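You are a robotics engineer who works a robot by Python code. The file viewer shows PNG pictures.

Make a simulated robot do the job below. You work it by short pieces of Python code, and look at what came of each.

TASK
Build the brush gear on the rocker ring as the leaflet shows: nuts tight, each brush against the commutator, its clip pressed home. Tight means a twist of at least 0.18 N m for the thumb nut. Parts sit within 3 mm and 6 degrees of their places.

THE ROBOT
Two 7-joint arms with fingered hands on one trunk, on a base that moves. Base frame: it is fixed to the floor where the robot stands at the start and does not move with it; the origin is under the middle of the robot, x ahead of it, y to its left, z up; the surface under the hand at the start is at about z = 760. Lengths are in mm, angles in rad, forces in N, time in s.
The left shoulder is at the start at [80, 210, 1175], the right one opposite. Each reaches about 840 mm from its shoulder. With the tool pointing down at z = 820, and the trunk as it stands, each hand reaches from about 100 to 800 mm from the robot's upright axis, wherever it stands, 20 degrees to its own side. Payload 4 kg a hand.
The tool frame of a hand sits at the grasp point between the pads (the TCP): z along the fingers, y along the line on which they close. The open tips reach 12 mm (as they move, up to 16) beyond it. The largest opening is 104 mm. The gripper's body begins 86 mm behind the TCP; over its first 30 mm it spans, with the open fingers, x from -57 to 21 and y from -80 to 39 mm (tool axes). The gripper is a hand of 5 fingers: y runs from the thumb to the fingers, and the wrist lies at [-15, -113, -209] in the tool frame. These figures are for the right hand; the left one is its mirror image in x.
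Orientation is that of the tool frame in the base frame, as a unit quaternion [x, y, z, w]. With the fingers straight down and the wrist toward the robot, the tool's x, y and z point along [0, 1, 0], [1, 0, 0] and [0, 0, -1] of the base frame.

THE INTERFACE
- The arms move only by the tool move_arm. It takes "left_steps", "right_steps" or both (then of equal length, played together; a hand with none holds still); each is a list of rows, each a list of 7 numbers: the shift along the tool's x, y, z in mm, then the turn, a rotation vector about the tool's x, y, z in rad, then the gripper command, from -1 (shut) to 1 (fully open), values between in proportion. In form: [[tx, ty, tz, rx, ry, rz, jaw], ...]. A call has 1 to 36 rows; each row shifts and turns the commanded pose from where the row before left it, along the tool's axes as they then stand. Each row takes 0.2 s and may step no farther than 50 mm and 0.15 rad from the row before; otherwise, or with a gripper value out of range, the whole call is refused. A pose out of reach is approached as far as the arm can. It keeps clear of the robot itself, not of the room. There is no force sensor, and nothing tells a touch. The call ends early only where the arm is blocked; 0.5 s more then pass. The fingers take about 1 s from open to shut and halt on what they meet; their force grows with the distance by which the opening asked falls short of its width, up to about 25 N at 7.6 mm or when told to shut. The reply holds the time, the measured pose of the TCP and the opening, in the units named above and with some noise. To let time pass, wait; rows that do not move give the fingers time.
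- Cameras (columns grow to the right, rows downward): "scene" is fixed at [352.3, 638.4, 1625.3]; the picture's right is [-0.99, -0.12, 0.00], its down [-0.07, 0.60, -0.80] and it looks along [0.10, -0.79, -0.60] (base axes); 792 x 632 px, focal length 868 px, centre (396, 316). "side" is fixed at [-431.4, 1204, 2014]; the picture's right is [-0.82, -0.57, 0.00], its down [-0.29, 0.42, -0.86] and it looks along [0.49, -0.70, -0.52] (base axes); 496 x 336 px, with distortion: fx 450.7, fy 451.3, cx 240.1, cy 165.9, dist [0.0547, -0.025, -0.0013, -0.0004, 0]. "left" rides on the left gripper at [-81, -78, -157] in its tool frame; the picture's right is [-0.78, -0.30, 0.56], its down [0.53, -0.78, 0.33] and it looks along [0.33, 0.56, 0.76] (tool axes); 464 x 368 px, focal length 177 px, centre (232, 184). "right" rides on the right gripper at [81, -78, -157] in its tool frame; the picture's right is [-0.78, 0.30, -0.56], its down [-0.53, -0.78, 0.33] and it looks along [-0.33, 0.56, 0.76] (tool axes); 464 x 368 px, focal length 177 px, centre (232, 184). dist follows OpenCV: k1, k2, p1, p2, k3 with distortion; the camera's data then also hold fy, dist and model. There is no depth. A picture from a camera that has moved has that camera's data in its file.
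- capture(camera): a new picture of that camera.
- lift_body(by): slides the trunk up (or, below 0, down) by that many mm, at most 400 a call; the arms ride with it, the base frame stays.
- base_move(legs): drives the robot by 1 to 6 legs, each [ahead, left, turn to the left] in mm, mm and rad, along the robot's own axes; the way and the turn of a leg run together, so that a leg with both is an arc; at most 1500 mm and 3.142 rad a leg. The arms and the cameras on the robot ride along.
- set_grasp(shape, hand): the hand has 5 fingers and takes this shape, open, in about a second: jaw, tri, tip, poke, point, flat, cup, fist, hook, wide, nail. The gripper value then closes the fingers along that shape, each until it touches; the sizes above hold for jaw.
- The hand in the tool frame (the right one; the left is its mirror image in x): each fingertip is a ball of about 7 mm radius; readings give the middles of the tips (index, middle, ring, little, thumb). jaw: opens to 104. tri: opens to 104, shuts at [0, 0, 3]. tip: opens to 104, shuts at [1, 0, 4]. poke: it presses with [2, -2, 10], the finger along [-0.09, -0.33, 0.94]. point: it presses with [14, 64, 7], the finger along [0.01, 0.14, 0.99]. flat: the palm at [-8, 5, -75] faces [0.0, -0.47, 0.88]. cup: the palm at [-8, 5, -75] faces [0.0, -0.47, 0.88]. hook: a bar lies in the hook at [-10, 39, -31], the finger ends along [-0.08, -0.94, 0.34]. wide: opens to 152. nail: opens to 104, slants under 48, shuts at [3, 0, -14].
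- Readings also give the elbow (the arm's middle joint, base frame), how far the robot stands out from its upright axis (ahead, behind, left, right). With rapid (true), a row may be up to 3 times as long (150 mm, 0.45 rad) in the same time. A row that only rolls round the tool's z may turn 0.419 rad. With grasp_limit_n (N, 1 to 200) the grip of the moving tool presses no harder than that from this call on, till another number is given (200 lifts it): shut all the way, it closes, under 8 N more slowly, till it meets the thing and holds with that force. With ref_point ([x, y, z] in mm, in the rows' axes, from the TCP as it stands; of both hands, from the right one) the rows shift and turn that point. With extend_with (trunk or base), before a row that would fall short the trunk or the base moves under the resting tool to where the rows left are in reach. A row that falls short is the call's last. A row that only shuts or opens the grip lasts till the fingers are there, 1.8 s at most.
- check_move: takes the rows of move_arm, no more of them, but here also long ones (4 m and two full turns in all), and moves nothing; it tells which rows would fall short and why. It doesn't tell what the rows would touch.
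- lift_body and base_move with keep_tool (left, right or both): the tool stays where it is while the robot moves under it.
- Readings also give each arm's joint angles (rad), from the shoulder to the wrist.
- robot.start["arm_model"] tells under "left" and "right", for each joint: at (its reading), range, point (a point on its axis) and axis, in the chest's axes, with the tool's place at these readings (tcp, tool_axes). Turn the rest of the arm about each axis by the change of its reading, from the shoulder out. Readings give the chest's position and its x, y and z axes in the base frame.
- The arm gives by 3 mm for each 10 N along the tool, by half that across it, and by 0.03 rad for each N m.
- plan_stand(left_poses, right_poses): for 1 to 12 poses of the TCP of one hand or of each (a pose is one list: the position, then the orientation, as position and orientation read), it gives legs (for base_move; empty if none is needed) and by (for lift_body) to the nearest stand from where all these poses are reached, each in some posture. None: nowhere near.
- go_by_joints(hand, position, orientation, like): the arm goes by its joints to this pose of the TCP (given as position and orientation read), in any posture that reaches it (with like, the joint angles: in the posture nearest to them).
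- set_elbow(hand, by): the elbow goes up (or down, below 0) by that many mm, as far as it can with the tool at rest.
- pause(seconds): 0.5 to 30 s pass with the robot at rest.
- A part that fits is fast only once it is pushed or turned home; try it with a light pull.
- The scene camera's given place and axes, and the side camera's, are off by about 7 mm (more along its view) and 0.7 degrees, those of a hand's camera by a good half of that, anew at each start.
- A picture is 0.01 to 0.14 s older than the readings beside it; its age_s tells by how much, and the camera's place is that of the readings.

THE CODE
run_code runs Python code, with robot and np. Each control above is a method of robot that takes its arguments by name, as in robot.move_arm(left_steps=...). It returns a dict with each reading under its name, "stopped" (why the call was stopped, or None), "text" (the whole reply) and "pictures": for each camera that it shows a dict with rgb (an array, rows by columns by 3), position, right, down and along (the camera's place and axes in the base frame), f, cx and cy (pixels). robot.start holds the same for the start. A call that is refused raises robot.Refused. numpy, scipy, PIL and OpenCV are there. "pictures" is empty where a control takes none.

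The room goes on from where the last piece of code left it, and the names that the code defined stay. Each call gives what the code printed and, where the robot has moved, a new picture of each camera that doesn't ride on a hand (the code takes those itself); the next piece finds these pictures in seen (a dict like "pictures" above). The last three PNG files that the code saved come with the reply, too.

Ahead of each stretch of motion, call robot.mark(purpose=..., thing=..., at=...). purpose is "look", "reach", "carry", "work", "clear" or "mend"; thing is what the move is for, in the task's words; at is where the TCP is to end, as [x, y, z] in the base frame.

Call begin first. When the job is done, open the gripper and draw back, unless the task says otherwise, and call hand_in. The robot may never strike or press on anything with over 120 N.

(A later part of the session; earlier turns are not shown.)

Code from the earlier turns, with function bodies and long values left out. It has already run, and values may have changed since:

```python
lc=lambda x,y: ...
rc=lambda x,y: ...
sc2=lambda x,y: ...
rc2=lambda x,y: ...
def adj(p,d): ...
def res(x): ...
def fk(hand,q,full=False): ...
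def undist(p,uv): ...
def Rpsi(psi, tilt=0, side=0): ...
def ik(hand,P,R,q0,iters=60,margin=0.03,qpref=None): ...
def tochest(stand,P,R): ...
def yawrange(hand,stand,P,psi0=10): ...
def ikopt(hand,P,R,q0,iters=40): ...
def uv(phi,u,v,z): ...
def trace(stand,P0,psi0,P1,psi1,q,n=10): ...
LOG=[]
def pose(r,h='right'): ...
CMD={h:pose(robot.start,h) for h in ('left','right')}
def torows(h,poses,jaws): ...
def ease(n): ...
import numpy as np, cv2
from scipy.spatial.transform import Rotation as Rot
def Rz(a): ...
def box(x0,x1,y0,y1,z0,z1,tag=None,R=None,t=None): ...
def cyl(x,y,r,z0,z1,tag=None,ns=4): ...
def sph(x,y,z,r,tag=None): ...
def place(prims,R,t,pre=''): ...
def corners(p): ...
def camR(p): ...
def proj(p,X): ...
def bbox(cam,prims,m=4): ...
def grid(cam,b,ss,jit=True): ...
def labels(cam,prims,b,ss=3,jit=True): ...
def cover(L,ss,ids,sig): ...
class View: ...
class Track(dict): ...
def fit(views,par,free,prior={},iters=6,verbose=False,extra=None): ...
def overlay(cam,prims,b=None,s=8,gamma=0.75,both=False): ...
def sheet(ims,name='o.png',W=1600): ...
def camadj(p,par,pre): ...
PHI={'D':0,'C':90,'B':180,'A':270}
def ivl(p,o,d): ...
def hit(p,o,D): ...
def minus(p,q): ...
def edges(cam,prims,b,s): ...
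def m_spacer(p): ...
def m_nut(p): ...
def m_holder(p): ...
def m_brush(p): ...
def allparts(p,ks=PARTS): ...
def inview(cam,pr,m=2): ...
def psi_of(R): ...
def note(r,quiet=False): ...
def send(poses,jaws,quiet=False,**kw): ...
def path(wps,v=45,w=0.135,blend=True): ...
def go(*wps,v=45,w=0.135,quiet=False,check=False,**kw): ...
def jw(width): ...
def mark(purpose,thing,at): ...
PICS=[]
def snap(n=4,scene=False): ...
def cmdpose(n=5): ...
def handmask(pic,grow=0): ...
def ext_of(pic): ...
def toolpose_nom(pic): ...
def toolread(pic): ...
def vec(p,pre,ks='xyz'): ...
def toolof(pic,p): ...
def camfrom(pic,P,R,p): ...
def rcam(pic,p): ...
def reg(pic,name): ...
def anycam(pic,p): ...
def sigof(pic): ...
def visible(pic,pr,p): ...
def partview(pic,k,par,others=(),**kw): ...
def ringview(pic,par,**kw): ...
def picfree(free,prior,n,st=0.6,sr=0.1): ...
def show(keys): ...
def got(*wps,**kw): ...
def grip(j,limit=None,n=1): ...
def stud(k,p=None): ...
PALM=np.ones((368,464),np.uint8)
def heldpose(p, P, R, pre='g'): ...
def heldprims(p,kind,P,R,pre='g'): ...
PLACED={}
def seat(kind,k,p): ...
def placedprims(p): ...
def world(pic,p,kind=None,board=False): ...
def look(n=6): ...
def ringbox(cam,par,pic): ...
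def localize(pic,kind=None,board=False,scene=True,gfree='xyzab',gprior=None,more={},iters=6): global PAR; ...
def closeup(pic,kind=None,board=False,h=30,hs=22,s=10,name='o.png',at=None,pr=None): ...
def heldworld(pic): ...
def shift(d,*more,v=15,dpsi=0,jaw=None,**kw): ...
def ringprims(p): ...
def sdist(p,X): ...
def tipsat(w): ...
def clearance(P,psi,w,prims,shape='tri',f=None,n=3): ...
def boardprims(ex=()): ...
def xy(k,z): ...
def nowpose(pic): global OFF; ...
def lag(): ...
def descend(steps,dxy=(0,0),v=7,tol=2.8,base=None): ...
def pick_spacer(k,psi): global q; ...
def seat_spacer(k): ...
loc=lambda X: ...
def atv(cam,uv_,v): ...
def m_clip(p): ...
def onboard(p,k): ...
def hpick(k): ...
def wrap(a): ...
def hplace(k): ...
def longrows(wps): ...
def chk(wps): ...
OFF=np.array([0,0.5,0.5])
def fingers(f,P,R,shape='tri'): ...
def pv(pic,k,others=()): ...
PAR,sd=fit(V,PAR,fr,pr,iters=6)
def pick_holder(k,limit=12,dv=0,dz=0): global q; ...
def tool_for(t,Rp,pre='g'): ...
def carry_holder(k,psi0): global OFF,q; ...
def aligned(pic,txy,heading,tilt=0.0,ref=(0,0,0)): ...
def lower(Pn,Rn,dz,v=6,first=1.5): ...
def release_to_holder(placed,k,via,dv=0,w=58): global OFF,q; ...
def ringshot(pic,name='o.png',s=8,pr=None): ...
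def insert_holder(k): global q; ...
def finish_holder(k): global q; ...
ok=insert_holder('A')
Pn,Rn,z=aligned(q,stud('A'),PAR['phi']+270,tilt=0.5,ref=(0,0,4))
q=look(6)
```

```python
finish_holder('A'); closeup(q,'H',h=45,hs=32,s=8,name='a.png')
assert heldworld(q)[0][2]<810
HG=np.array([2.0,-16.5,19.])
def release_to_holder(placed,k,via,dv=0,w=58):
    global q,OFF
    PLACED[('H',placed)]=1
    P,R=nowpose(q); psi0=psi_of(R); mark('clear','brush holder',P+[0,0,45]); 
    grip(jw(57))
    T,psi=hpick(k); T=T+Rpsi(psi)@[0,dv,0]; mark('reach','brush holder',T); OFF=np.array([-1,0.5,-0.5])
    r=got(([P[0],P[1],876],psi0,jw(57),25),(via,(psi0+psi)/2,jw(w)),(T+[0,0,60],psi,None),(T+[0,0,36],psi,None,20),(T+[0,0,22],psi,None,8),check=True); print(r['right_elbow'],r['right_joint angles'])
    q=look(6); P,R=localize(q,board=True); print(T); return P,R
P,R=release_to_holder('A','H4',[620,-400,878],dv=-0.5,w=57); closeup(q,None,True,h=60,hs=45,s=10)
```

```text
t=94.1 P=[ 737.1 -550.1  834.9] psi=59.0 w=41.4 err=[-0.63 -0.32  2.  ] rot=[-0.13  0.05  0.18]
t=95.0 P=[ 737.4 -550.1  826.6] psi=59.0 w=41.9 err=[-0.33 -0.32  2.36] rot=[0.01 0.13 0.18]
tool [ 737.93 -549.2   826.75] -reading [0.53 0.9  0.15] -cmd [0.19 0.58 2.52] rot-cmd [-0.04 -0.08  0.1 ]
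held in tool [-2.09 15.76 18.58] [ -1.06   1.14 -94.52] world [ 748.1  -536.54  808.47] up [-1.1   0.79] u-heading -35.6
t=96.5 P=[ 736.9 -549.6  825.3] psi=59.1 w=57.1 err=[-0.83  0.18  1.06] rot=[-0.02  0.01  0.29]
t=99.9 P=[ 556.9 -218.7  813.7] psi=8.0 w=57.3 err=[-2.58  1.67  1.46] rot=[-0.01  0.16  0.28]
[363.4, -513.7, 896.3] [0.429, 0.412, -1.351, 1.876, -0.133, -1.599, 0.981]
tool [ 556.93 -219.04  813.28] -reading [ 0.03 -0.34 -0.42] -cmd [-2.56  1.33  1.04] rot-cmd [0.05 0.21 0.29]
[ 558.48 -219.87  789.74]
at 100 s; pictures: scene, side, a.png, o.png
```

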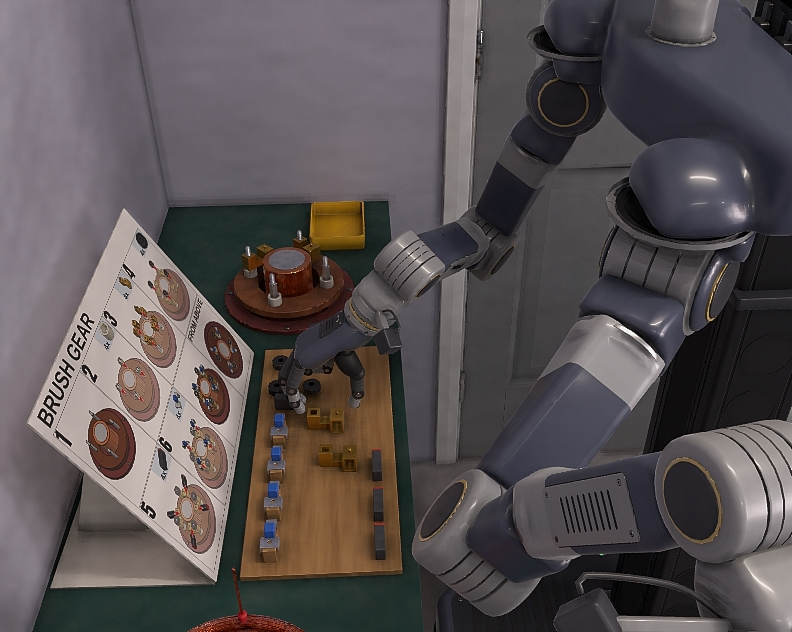

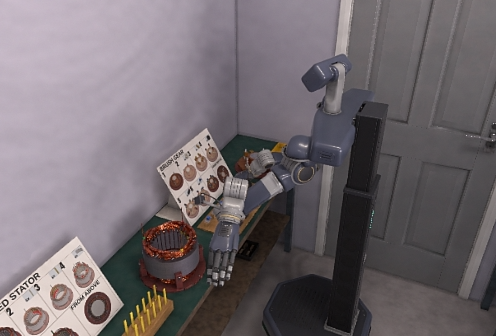

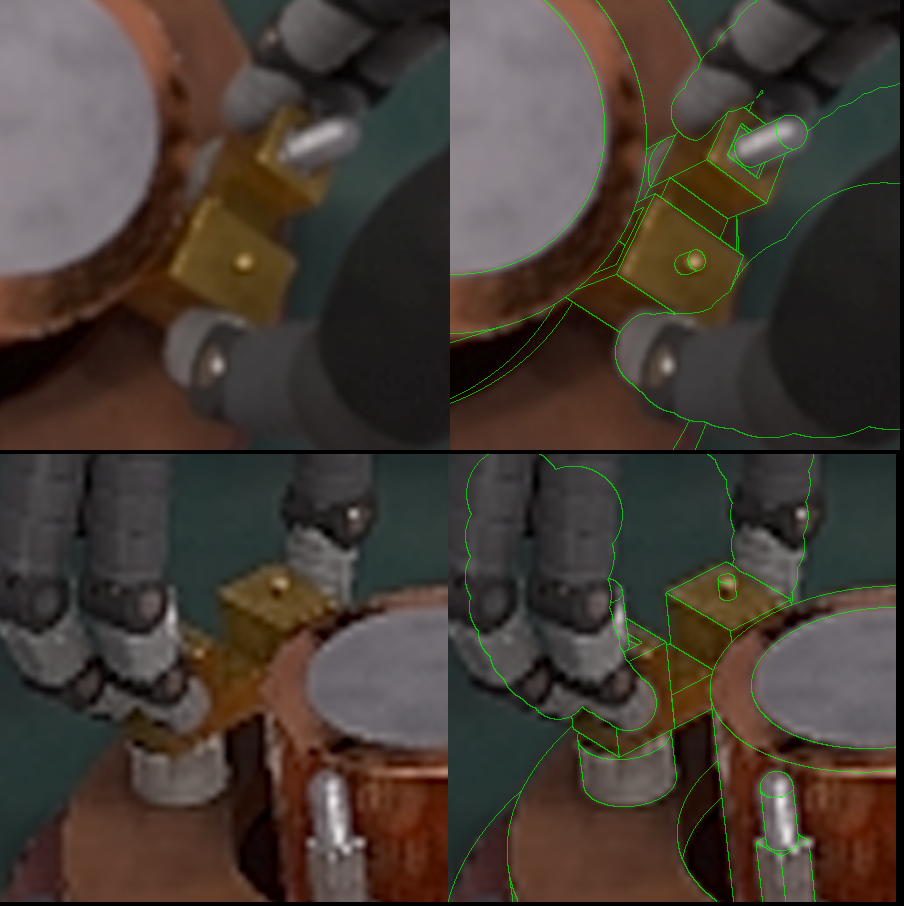

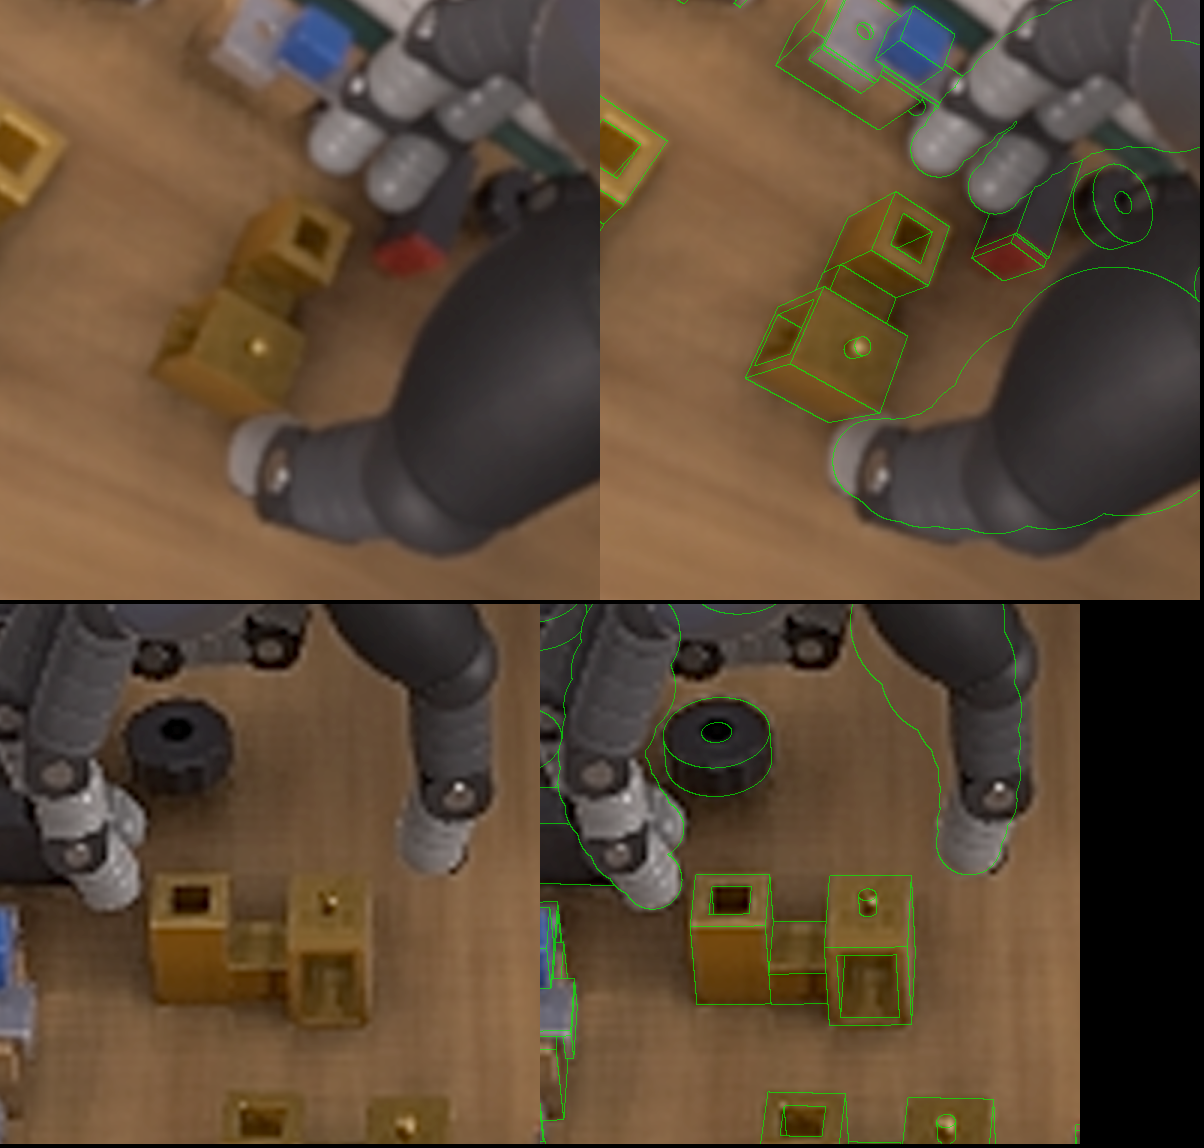

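```python
P,R=pick_holder('H4',dv=-0.5); closeup(q,'H',True,h=45,hs=32,s=8,name='a.png')
assert 38<LOG[-1]['right_width']<48
carry_holder('C',psi_of(CMD['right'][1])); print(LOG[-1]['right_elbow'])
closeup(q,'H',h=45,hs=32,s=12)
```

```text
t=101.2 P=[ 560.1 -220.3  788.1] psi=7.5 w=57.3 err=[-0.94  0.91 -0.59] rot=[-0.09  0.08  0.09]
t=102.5 P=[ 560.3 -220.4  788.3] psi=7.5 w=43.5 err=[-0.74  0.81 -0.39] rot=[-0.09  0.08  0.09]
[[8.9, 29.5, 3.3], [-8.9, 28.8, 4.2], [-25.1, -6.6, -59.2], [-35.7, -8.2, -66.1], [-0.3, -29.8, 2.7]]
tool [ 559.94 -220.62  787.86] -reading [-0.36 -0.22 -0.44] -cmd [-1.1   0.59 -0.83] rot-cmd [-0.1   0.12  0.08]
expected [ 3.02 15.68 17.08] -89.79028779108874
tool [ 559.88 -220.62  787.97] -reading [-0.42 -0.22 -0.33] -cmd [-1.16  0.59 -0.73] rot-cmd [-0.13  0.1   0.07]
held in tool [ 3.1  16.29 17.32] [ -0.58  -0.58 -88.28] world [ 575.59 -215.46  770.61] up [-0.54  0.63] u-heading -80.8
t=107.8 P=[ 621.8 -507.2  872.9] psi=-126.5 w=39.5 err=[ 0.15 -0.51  0.19] rot=[0.11 0.33 0.1 ]
[[8.2, 31.7, 3.6], [-9.2, 23.3, 2.9], [-24.7, -3.9, -65.9], [-37.4, -5.4, -71.4], [-0.8, -28.8, 2.9]] [-0.649, 1.063, 1.288, 1.401, -1.669, -1.803, 1.609]
[420.0, -260.8, 1024.9]
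at 108 s; pictures: scene, side, a.png, o.png
```

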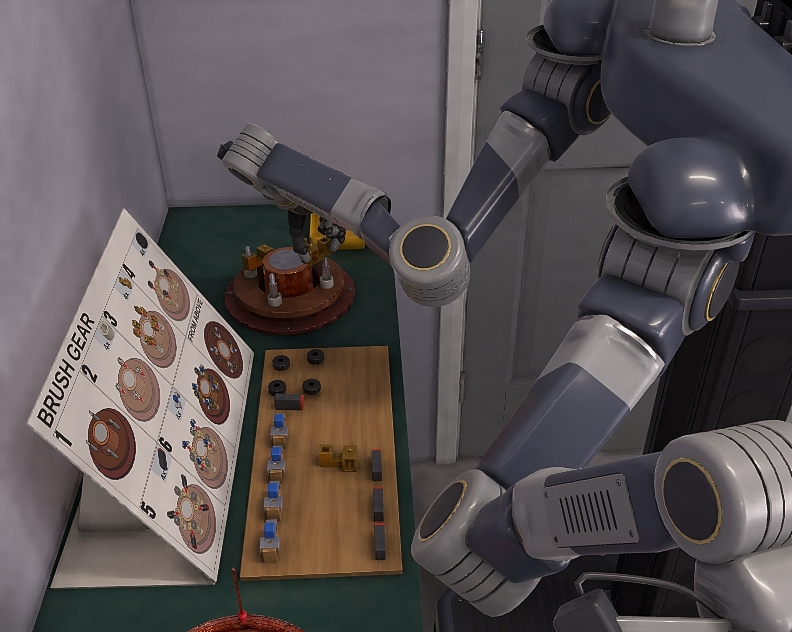

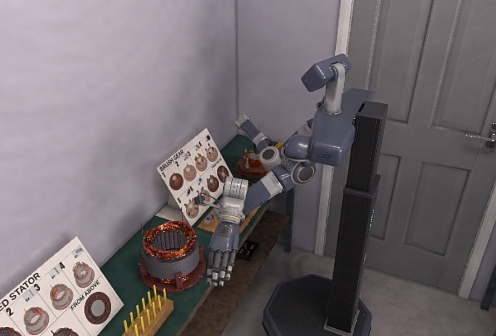

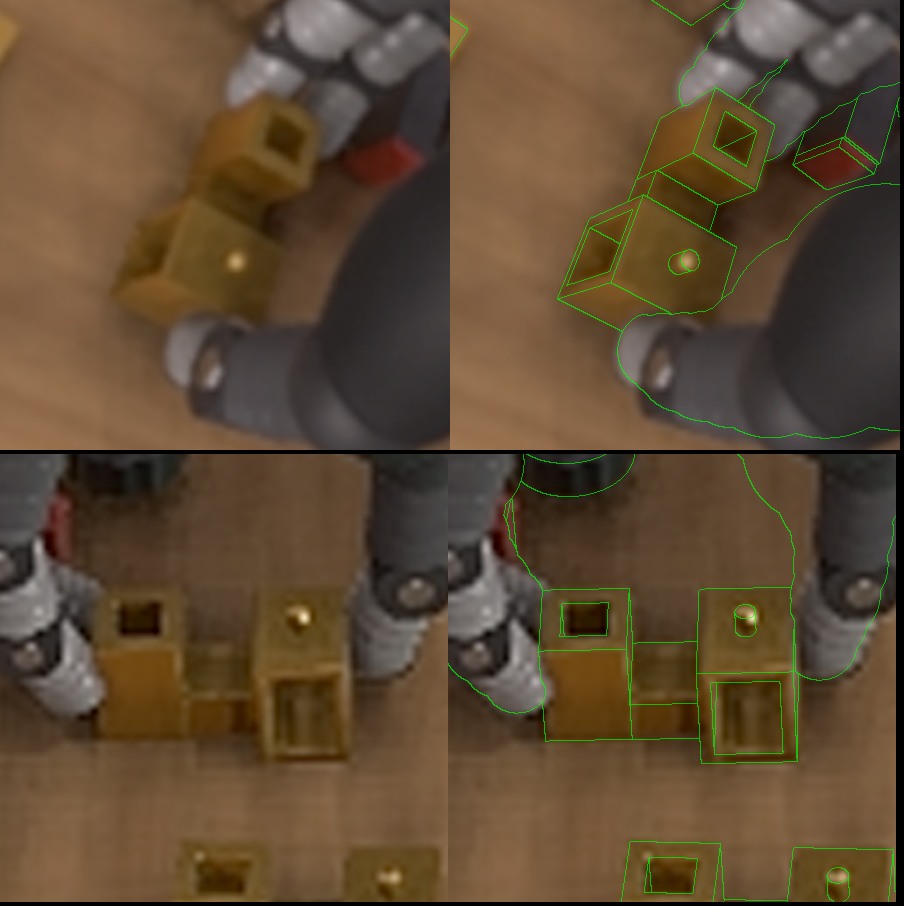

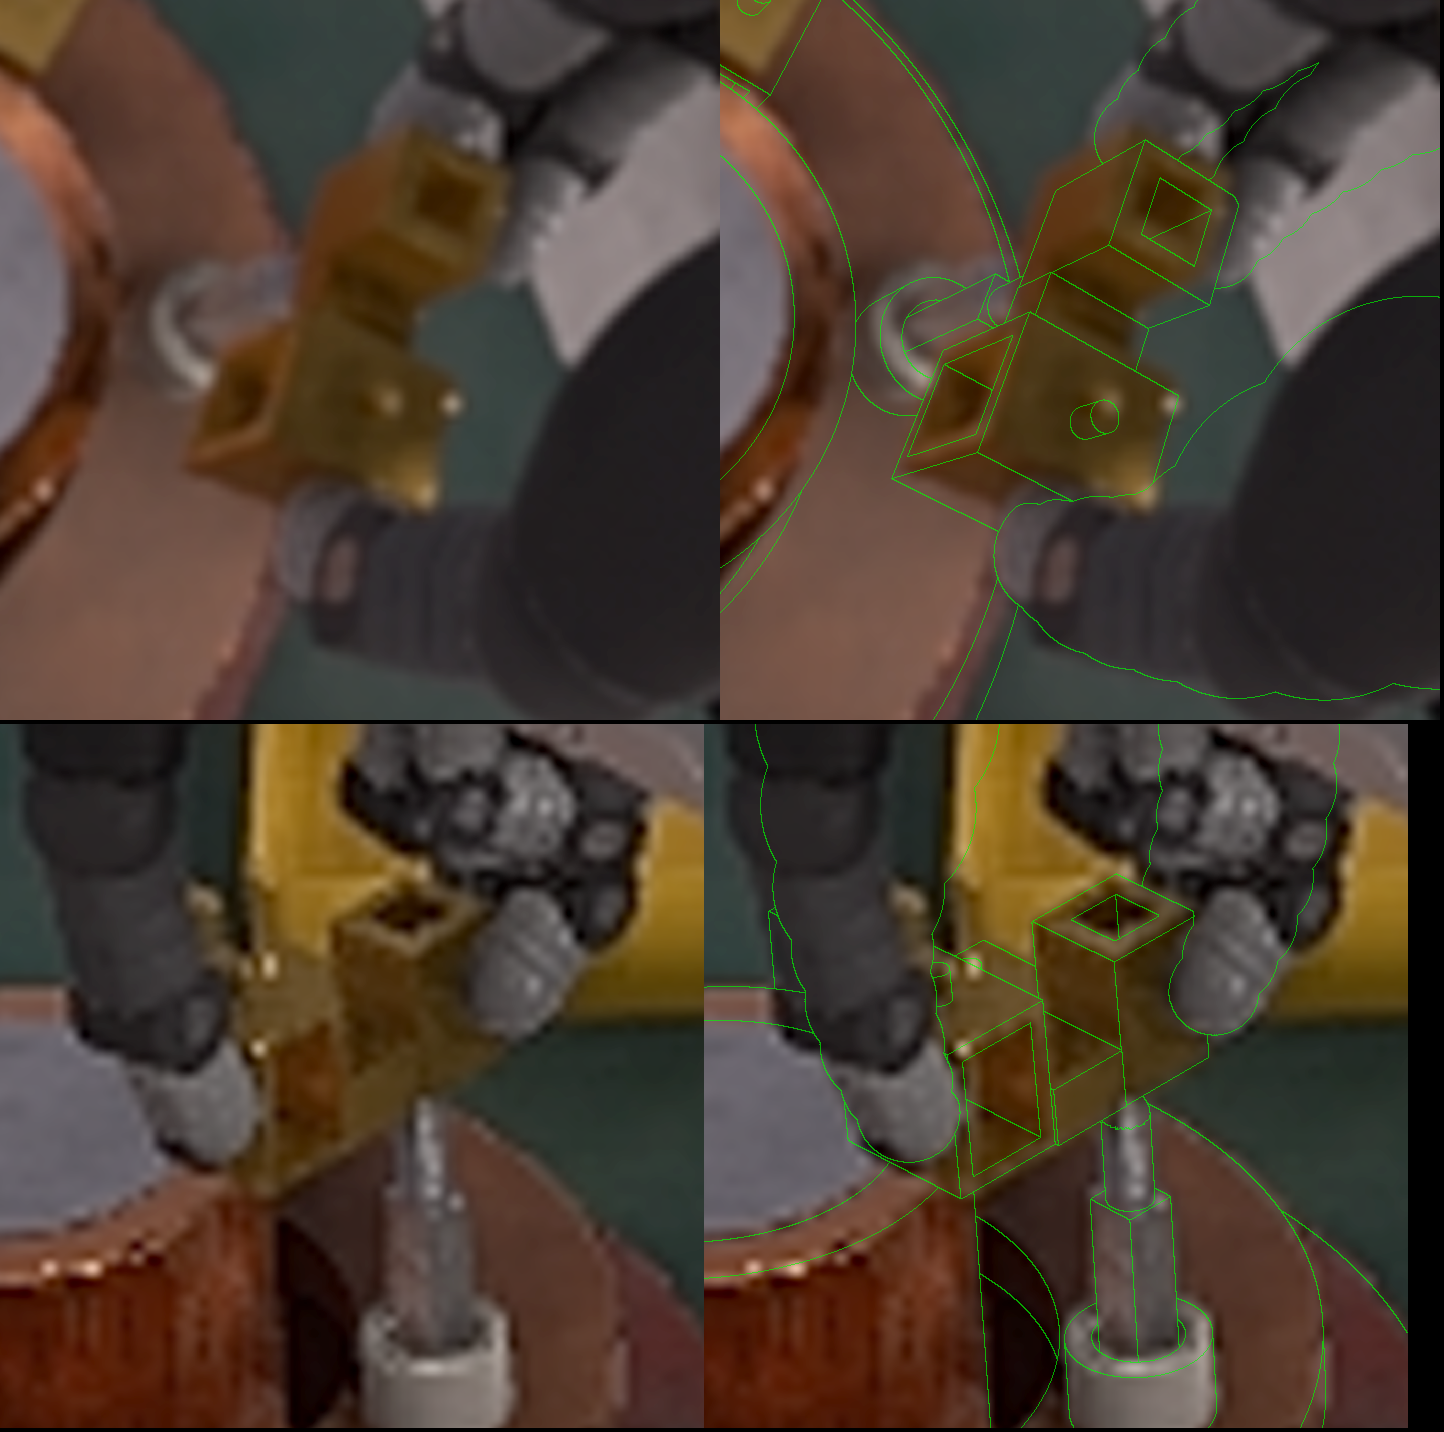

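```python
PAR.update(gx=5,gy=17.5,gc=-83)
P,R=localize(q,'H',gfree='xyzabc',gprior=dict(c=6)); P,R=localize(q,'H',gfree='xyzabc',gprior=dict(c=6)); print(stud('C'),wrap(PAR['phi']+90)); closeup(q,'H',h=45,hs=32,s=12)
```

```text
tool [ 620.8  -504.43  872.42] -reading [-1.    2.77 -0.48] -cmd [-0.85  2.26 -0.29] rot-cmd [0.33 0.33 0.17]
held in tool [ 5.53 18.22 16.32] [ -1.43  -0.7  -84.87] world [ 614.34 -522.29  856.04] up [ 1.89 -0.61] u-heading 148.7
tool [ 620.66 -504.17  872.25] -reading [-1.14  3.03 -0.65] -cmd [-1.    2.52 -0.47] rot-cmd [0.27 0.35 0.2 ]
held in tool [ 5.65 18.19 15.97] [ -1.44  -0.87 -84.83] world [ 614.32 -522.1   856.23] up [ 2.03 -0.42] u-heading 148.8
[ 614.73 -520.82    0.  ] 145.14858761341497
at 108 s; pictures: o.png
```

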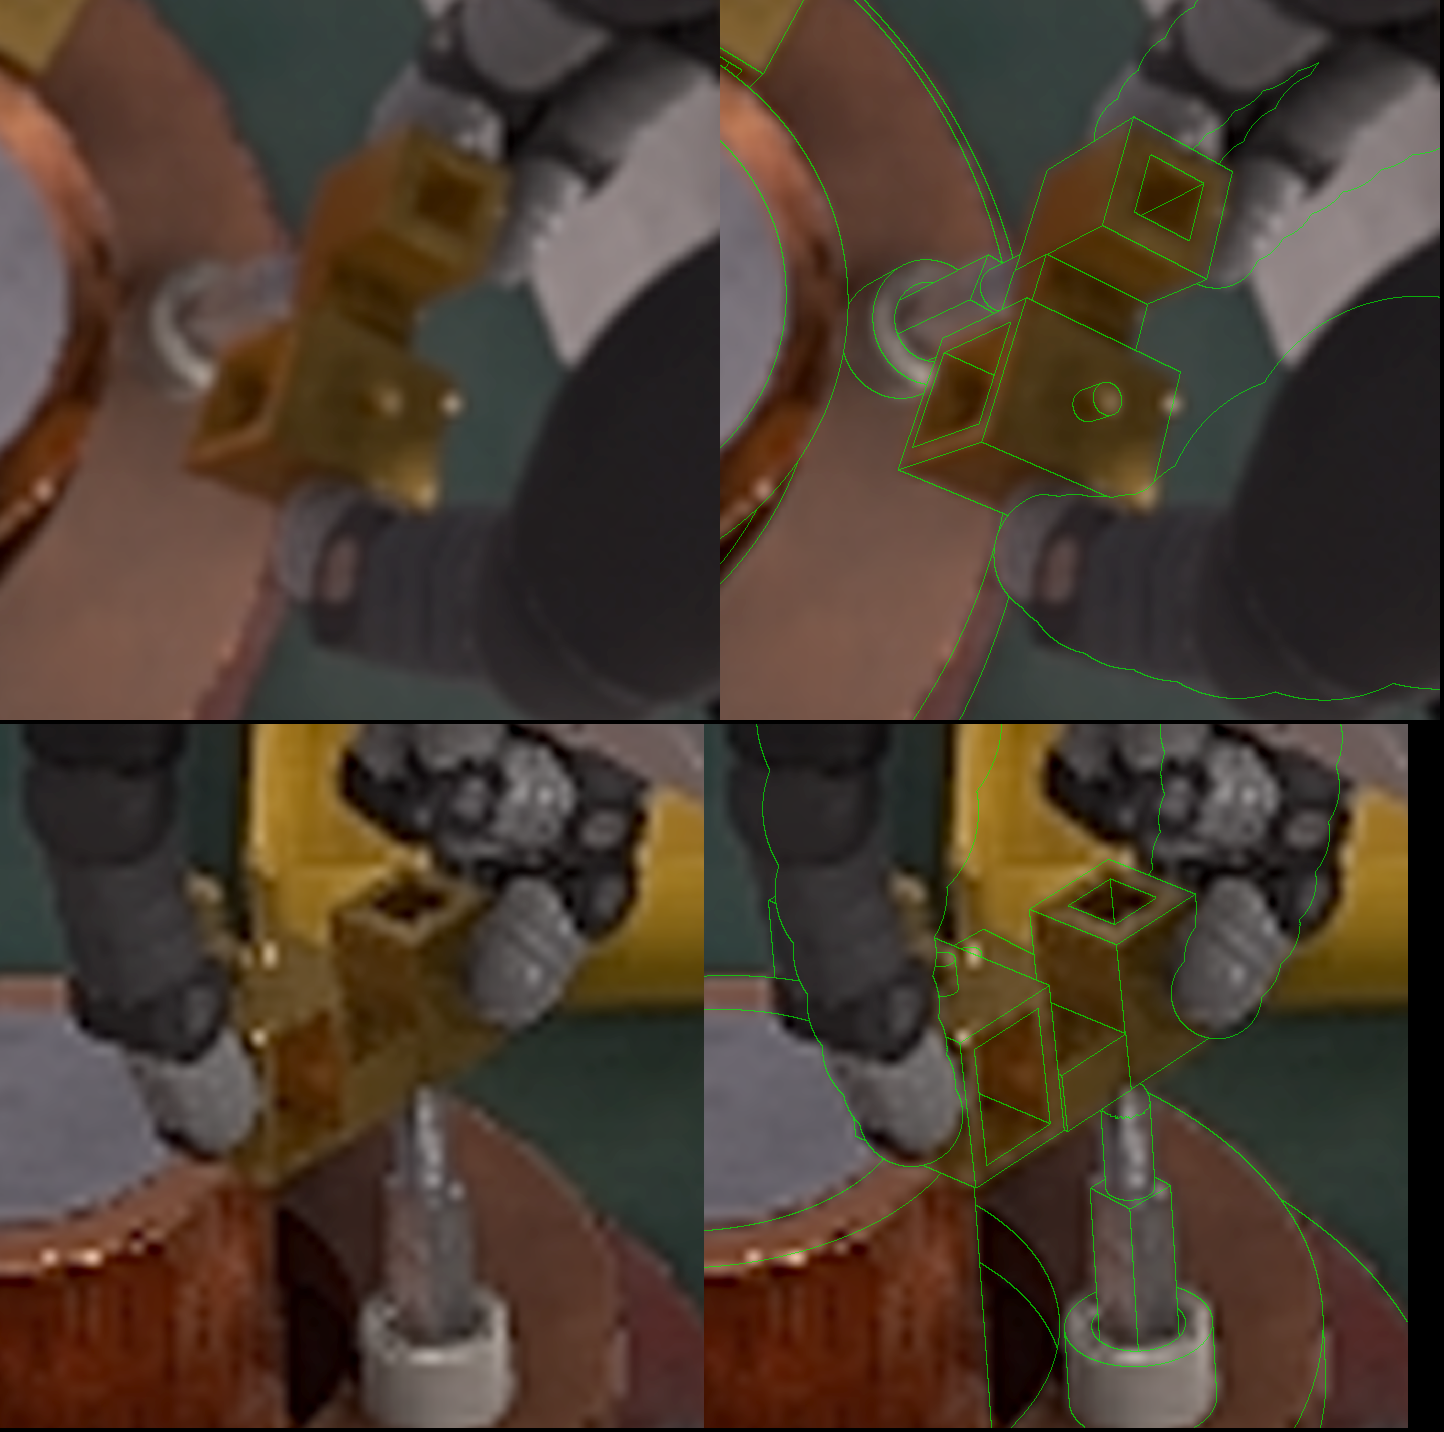

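```python
def regress():
    A=[];b=[];br=[];names=[]
    for x in PICS:
        if 'name' in x and int(x['name'][1:])>=11 and np.abs(vec(PAR,x['name'])).sum()>0:
            P,R=toolof(x,PAR); P0,R0_=toolread0(x); ring=float(P[1]<-420)
            A.append(np.concatenate([np.eye(3)*ring,np.eye(3)*(1-ring),R[:,:2]],1)); b.append(P-P0); br.append(Rot.from_matrix(R@R0_.T).as_rotvec()*57.3)
    A=np.concatenate(A);b=np.concatenate(b);br=np.concatenate(br)
    x=np.linalg.solve(A.T@A+.1*np.eye(8),A.T@b); y=np.linalg.solve(A.T@A+.1*np.eye(8),A.T@br)
    print(x,(b-A@x).reshape(-1,3).std(0),y,(br-A@y).reshape(-1,3).std(0)); return x,y
toolread0=toolread if 'toolread0' not in globals() else toolread0
BX,BY=regress()
def toolread(pic):
    P,R=toolread0(pic); ring=float(P[1]<-420); A=np.concatenate([np.eye(3)*ring,np.eye(3)*(1-ring),R[:,:2]],1)
    return P+A@BX,Rot.from_rotvec(np.radians(A@BY)).as_matrix()@R
def rereg(pic):
    reg(pic,pic['name']); pic['mask']=PALM
rereg(q); P,R=localize(q,'H',gfree='xyzabc',gprior=dict(c=6)); print(vec(PAR,q['name']),vec(PAR,q['name'],'abc'))
```

```text
[ 0.14  1.64  0.08 -0.52  0.58  0.28 -0.93 -0.21] [0.4  0.45 0.46] [ 0.05  0.   -0.06  0.06 -0.   -0.06  0.06 -0.07] [0.06 0.07 0.08]
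tool [ 620.69 -504.16  872.43] -reading [-1.11  3.04 -0.47] -cmd [-0.96  2.54 -0.28] rot-cmd [0.29 0.37 0.18]
held in tool [ 5.59 18.2  16.12] [ -1.4   -0.79 -84.89] world [ 614.29 -522.04  856.26] up [ 1.97 -0.48] u-heading 148.7
[-0.42  0.68 -0.46] [0.05 0.1  0.14]
at 108 s; pictures: none, as the robot has not moved
```

```python
def onto_thread(k):
    global q
    Pn,Rn,z=aligned(q,stud(k),PAR['phi']+PHI[k],tilt=0.6,ref=(0,0,4)); z-=4; l0=lag()[2]
    go((Pn-[0,0,min(1.5,max(0,z-853))],Rn,None,1.5),(Pn-[0,0,z-838],Rn,None,5))
    q=look(6); localize(q,'H',gfree='xyzabc',gprior=dict(z=4,c=5)); return lag()[2]-l0<3
def past_shoulder(k):
    global q
    Pn,Rn,z=aligned(q,stud(k),PAR['phi']+PHI[k],tilt=0.5,ref=(0,0,4)); z-=4; l0=lag()[2]
    go((Pn-[0,0,min(2,max(0,z-835))],Rn,None,2),(Pn-[0,0,z-825],Rn,None,4.5))
    q=look(6); localize(q,'H',gfree='xyzabc',gprior=dict(z=4,c=5)); return heldworld(q)[0][2]<828.5
ok=onto_thread('C'); print(ok,LOG[-1]['right_fingertips'])
if ok and heldworld(q)[0][2]<842: ok=past_shoulder('C'); print(ok,LOG[-1]['right_fingertips'])
closeup(q,'H',h=45,hs=32,s=12)
```

```text
t=109.2 P=[ 622.5 -504.5  853.5] psi=-130.1 w=39.7 err=[-0.31  1.28 -0.99] rot=[-0.03  0.08  0.01]
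tool [ 621.47 -503.32  853.84] -reading [-1.03  1.18  0.34] -cmd [-1.34  2.47 -0.65] rot-cmd [0.09 0.18 0.12]
held in tool [ 5.57 18.2  16.09] [ -1.65  -0.89 -85.25] world [ 614.31 -520.92  837.71] up [ 0.85 -0.1 ] u-heading 144.7
True [[8.2, 31.7, 3.6], [-9.2, 23.3, 2.9], [-24.7, -3.9, -65.9], [-37.4, -5.4, -71.4], [0.4, -28.8, 3.5]]
t=110.2 P=[ 622.6 -505.8  842. ] psi=-129.8 w=39.7 err=[-0.36 -0.19  0.18] rot=[-0.14  0.08 -0.05]
tool [ 622.34 -503.68  841.33] -reading [-0.26  2.12 -0.67] -cmd [-0.62  1.93 -0.49] rot-cmd [0.11 0.27 0.14]
held in tool [ 5.47 18.45 16.14] [ -1.99  -1.61 -85.28] world [ 615.17 -521.47  825.11] up [1.23 0.26] u-heading 145.1
True [[8.2, 31.7, 3.6], [-9.2, 23.3, 2.9], [-24.7, -3.9, -65.9], [-37.4, -5.4, -71.4], [-1.8, -28.3, 3.0]]
at 110 s; pictures: scene, side, o.png
```

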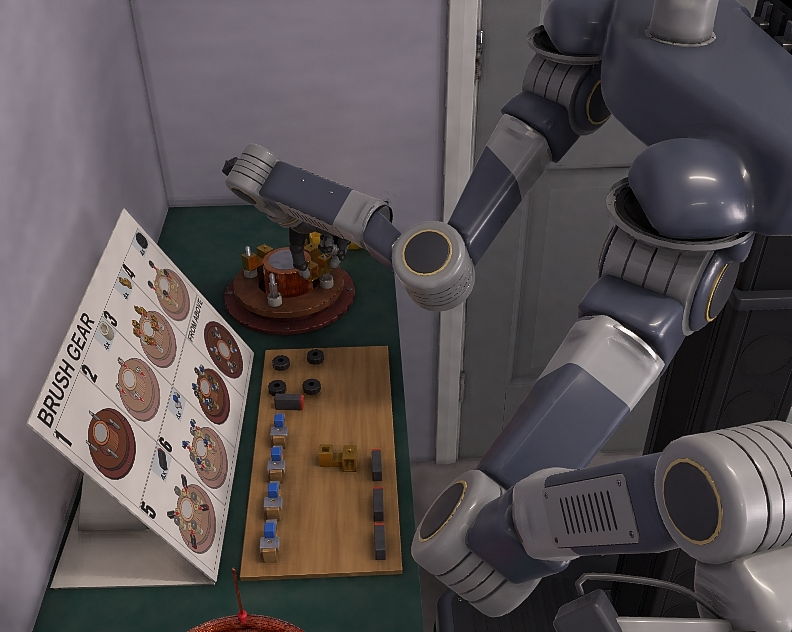

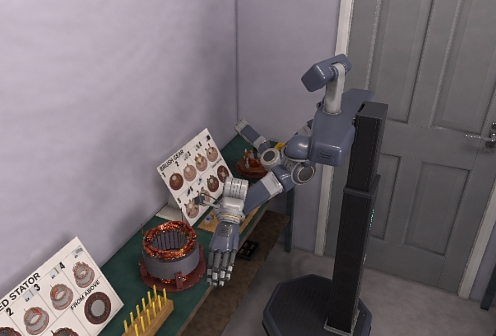

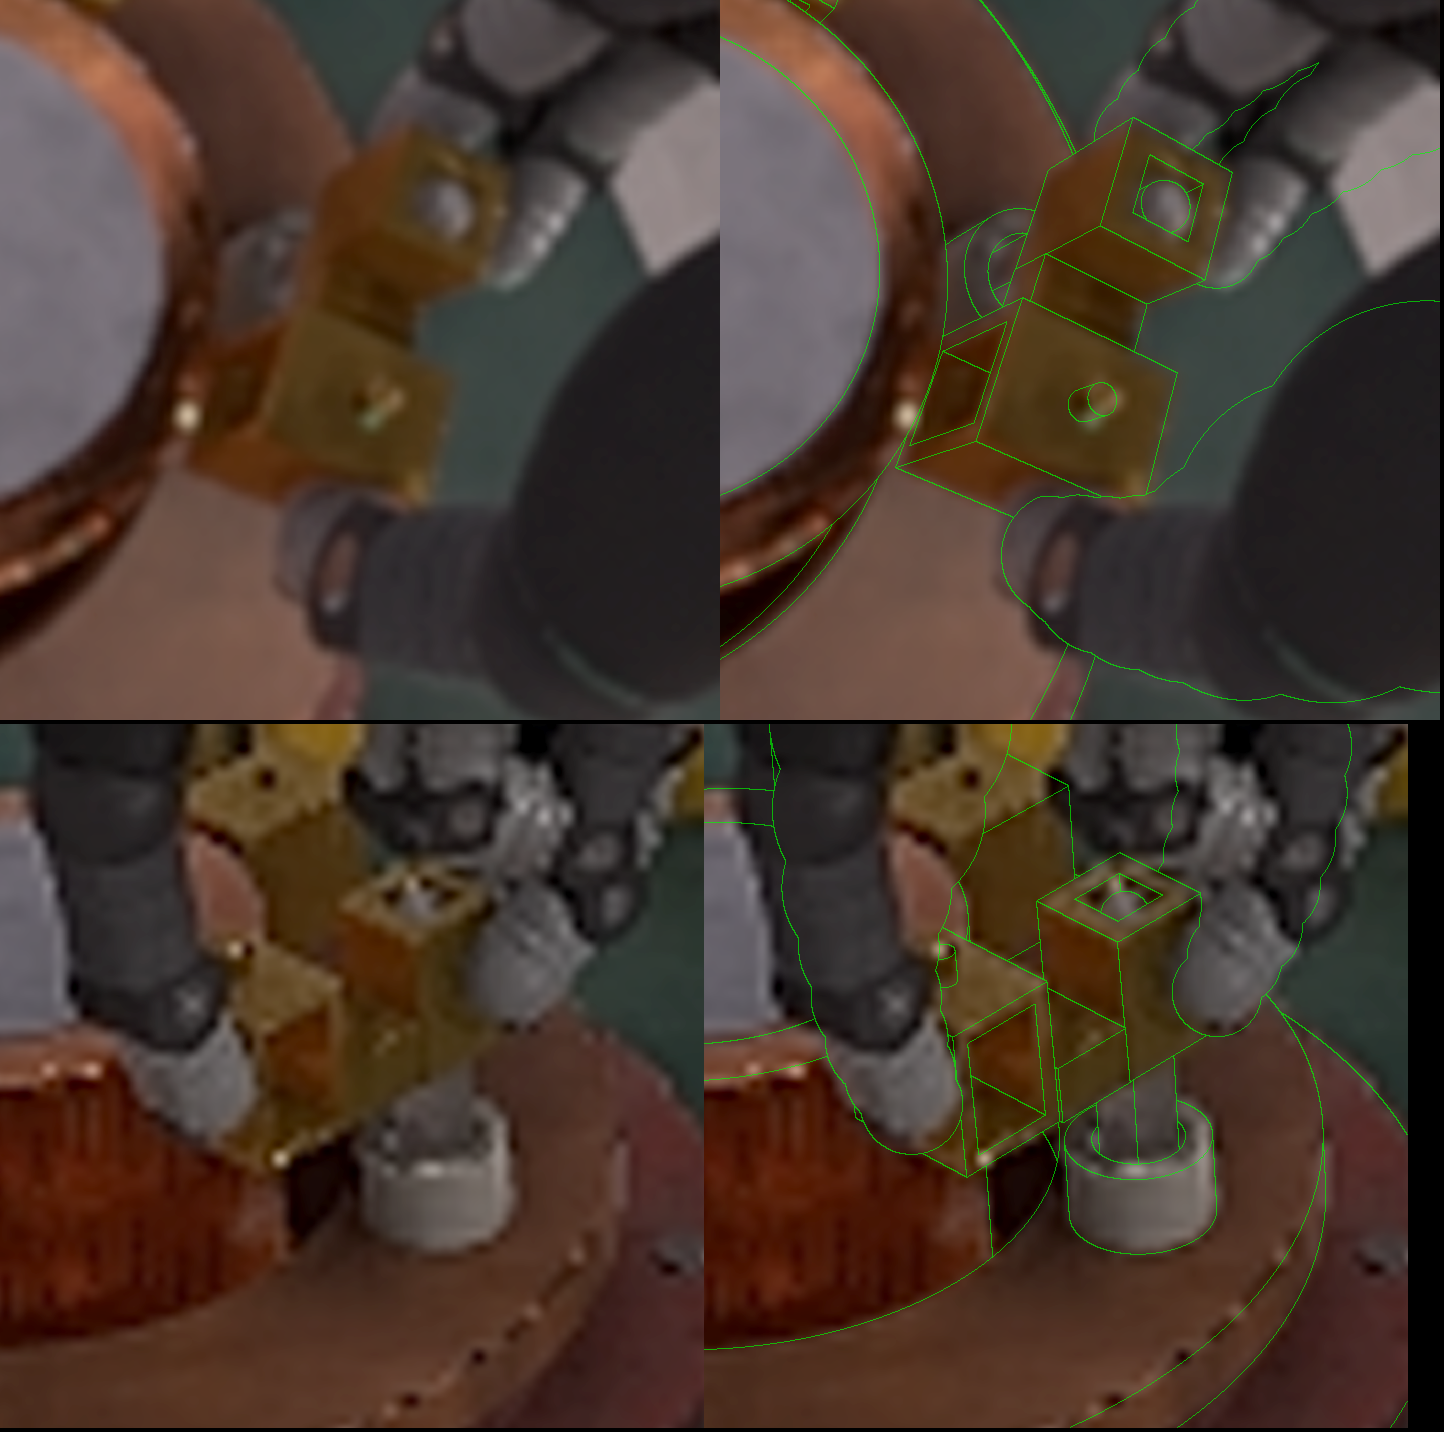

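```python
finish_holder('C'); closeup(q,'H',h=45,hs=32,s=8,name='a.png')
assert heldworld(q)[0][2]<810
HG=np.array([1.2,-16.5,19.])
P,R=release_to_holder('C','H3',[570,-370,880],dv=1.0,w=55); closeup(q,None,True,h=60,hs=45,s=10)
f=np.array(LOG[-1]['right_fingertips']); T,psi=hpick('H3'); print(f)
for dv in (0,1,2): print(dv,clearance(T+Rpsi(psi)@[0,dv,0]+[0,0,2],psi,55,boardprims(),f=f,n=5))
```

```text
t=111.6 P=[ 623.  -505.8  832.6] psi=-129.6 w=39.8 err=[ 0.26 -0.51  0.33] rot=[-0.04  0.04  0.1 ]
t=112.4 P=[ 622.6 -506.4  824.9] psi=-129.8 w=40.1 err=[-0.14 -1.11  2.19] rot=[-0.04  0.04 -0.05]
tool [ 621.92 -504.24  824.72] -reading [-0.68  2.16 -0.18] -cmd [-0.82  1.05  2.01] rot-cmd [0.15 0.16 0.13]
held in tool [ 5.38 17.93 15.51] [ -1.67  -1.89 -85.77] world [ 615.03 -521.55  809.11] up [1.06 0.64] u-heading 144.6
t=113.9 P=[ 621.7 -507.1  825. ] psi=-129.6 w=57.6 err=[-1.04 -1.81  2.29] rot=[-0.04  0.04  0.1 ]
t=118.9 P=[ 528.8 -154.3  810.1] psi=5.2 w=55.7 err=[-2.21 -2.42 -2.14] rot=[-0.32 -0.18 -0.03]
[156.1, -308.8, 938.0] [-1.866, 0.663, 1.396, 1.724, -0.935, -1.204, 0.429]
tool [ 528.78 -154.28  811.12] -reading [-0.02  0.02  1.02] -cmd [-2.22 -2.4  -1.12] rot-cmd [-0.41 -0.08 -0.05]
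[ 530.01 -151.38  789.74]
[[  8.7  35.3   3.3]
 [ -9.1  34.9   4.7]
 [-25.2  -7.3 -56. ]
 [-36.6  -8.3 -61.6]
 [ -0.3 -35.3   2.5]]
0 [(0.5, 'B3body'), (0.7, 'B3red'), (3.1, 'H3box'), (3.4, 'H3sock'), (11.8, 'H3pin')]
1 [(1.3, 'B3body'), (1.7, 'B3red'), (2.1, 'H3box'), (4.4, 'H3sock'), (10.8, 'H3pin')]
2 [(1.1, 'H3box'), (2.1, 'B3body'), (2.6, 'B3red'), (5.4, 'H3sock'), (9.8, 'H3pin')]
at 119 s; pictures: scene, side, a.png, o.png
```

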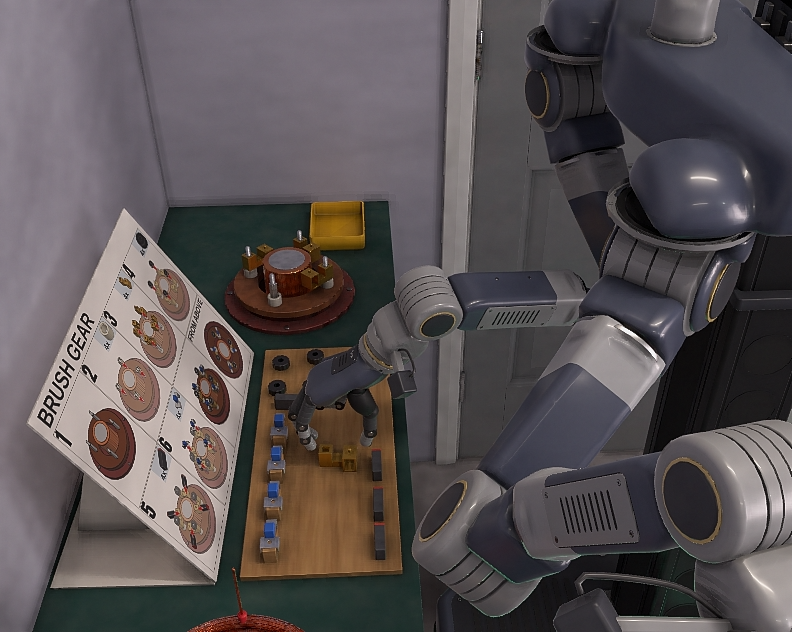

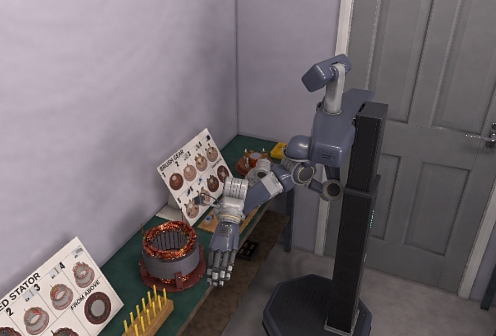

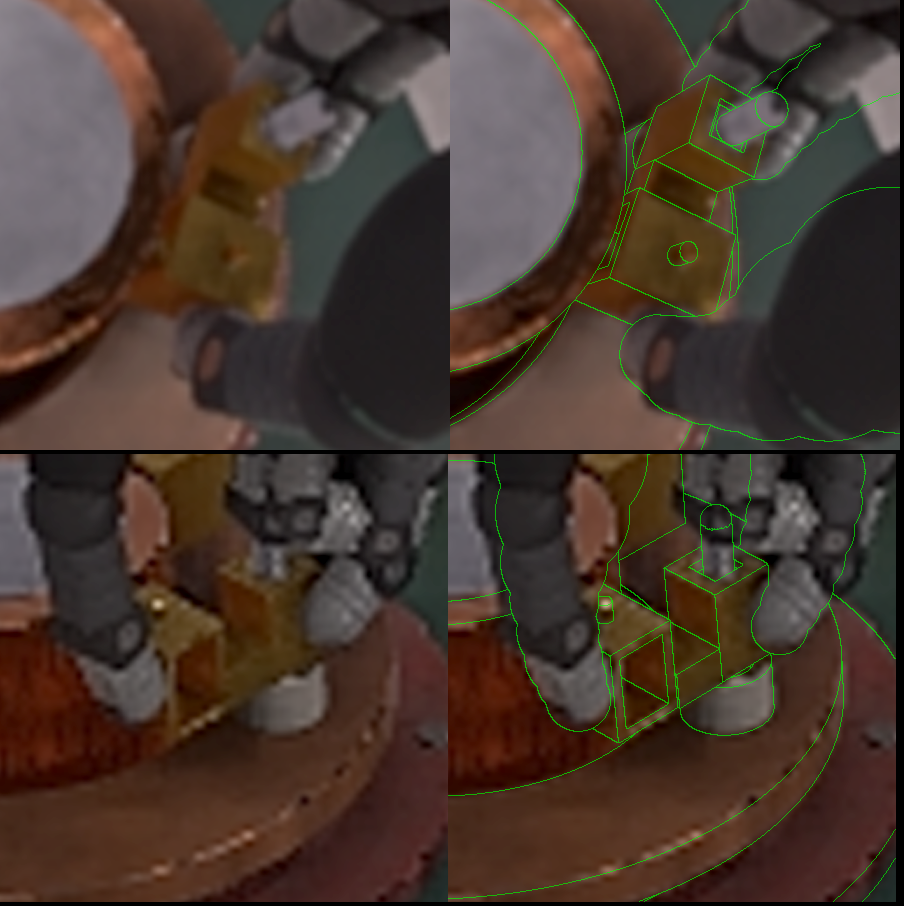

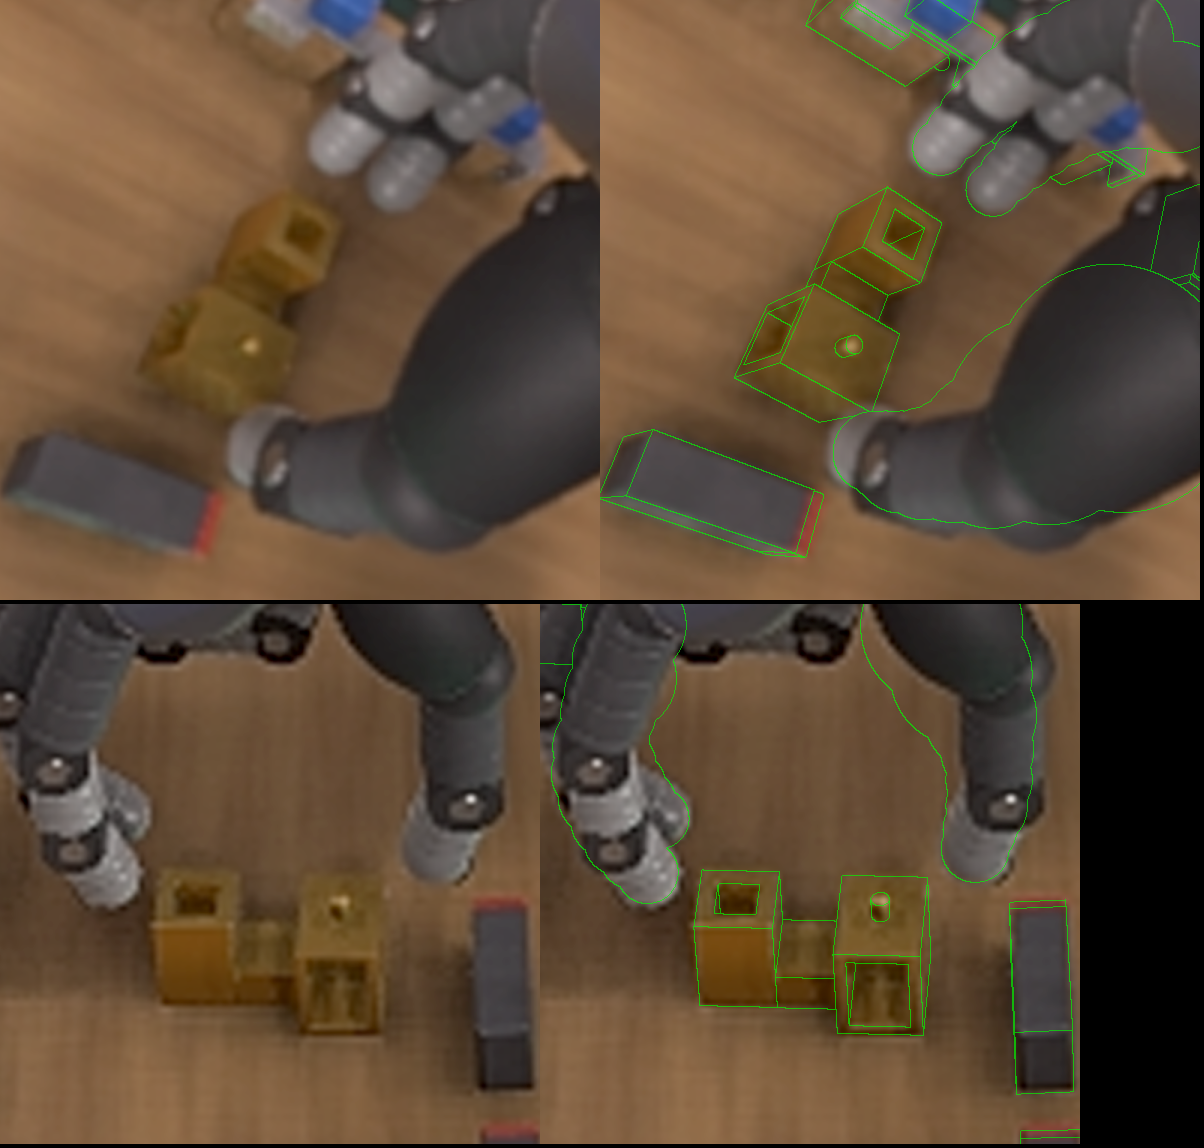

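```python
def chestT(r=None):
    r=r or LOG[-1]; return np.array(r['chest position']),np.array(r['chest axes']).T
def swivel(r=None,n=14,step=0.15):
    r=r or LOG[-1]; c,Rc=chestT(r); q0=np.array(r['right_joint angles']); P,R=fk('right',q0); out=[]
    for sg in (1,-1):
        qq=q0.copy(); prev=None
        for i in range(n):
            p,rr,pts,axs=fk('right',qq,True); J=np.concatenate([np.cross(axs,p-pts).T/300,axs.T]); nv=np.linalg.svd(J)[2][-1]
            nv=nv*(np.sign(nv@prev) if prev is not None else sg*np.sign(nv[0])); prev=nv
            qq,e=ik('right',P,R,qq+nv*step*2,20,0.0)
            if e>1e-3: break
            print(sg,qq,(c+Rc@fk('right',qq,True)[2][3]).round())
swivel(n=10)
T,a=hpick('H3'); U,b=hplace('D')
print(chk([(T,a),(T+[0,0,60],a),((T+U)/2+[-30,0,80],(a+b)/2),(U+[0,0,65],b),(U,b)]))
```

```text
1 [-1.8   0.52  1.22  1.72 -0.84 -1.32  0.52] [ 182. -334.  913.]
1 [-1.69  0.42  1.01  1.72 -0.76 -1.4   0.61] [ 208. -357.  898.]
1 [-1.54  0.35  0.8   1.72 -0.69 -1.46  0.68] [ 229. -373.  890.]
1 [-1.36  0.3   0.57  1.72 -0.63 -1.5   0.73] [ 247. -386.  885.]
1 [-1.18  0.28  0.35  1.72 -0.59 -1.54  0.78] [ 263. -396.  883.]
1 [-1.    0.26  0.13  1.72 -0.54 -1.56  0.82] [ 277. -404.  882.]
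1 [-0.81  0.26 -0.1   1.72 -0.5  -1.59  0.87] [ 290. -412.  882.]
1 [-0.62  0.27 -0.32  1.72 -0.46 -1.61  0.91] [ 304. -420.  883.]
1 [-0.44  0.3  -0.55  1.72 -0.41 -1.64  0.96] [ 320. -428.  885.]
1 [-0.26  0.34 -0.77  1.72 -0.34 -1.66  1.03] [ 340. -436.  889.]
-1 [-1.82  0.55  1.26  1.72 -0.86 -1.29  0.5 ] [ 177. -328.  918.]
-1 [-1.87  0.67  1.4   1.72 -0.94 -1.2   0.43] [ 156. -305.  938.]
-1 [-1.82  0.55  1.26  1.72 -0.86 -1.29  0.5 ] [ 176. -328.  918.]
-1 [-1.87  0.67  1.4   1.72 -0.94 -1.2   0.43] [ 156. -305.  938.]
-1 [-1.82  0.55  1.26  1.72 -0.86 -1.29  0.5 ] [ 176. -328.  918.]
-1 [-1.87  0.67  1.4   1.72 -0.94 -1.2   0.43] [ 156. -305.  938.]
-1 [-1.82  0.55  1.26  1.72 -0.86 -1.29  0.5 ] [ 176. -328.  918.]
-1 [-1.87  0.67  1.4   1.72 -0.94 -1.2   0.43] [ 156. -305.  938.]
-1 [-1.82  0.55  1.26  1.72 -0.86 -1.29  0.5 ] [ 176. -328.  918.]
-1 [-1.87  0.67  1.4   1.72 -0.94 -1.2   0.43] [ 156. -305.  938.]
every row is in reach
at 119 s; pictures: scene, side
```

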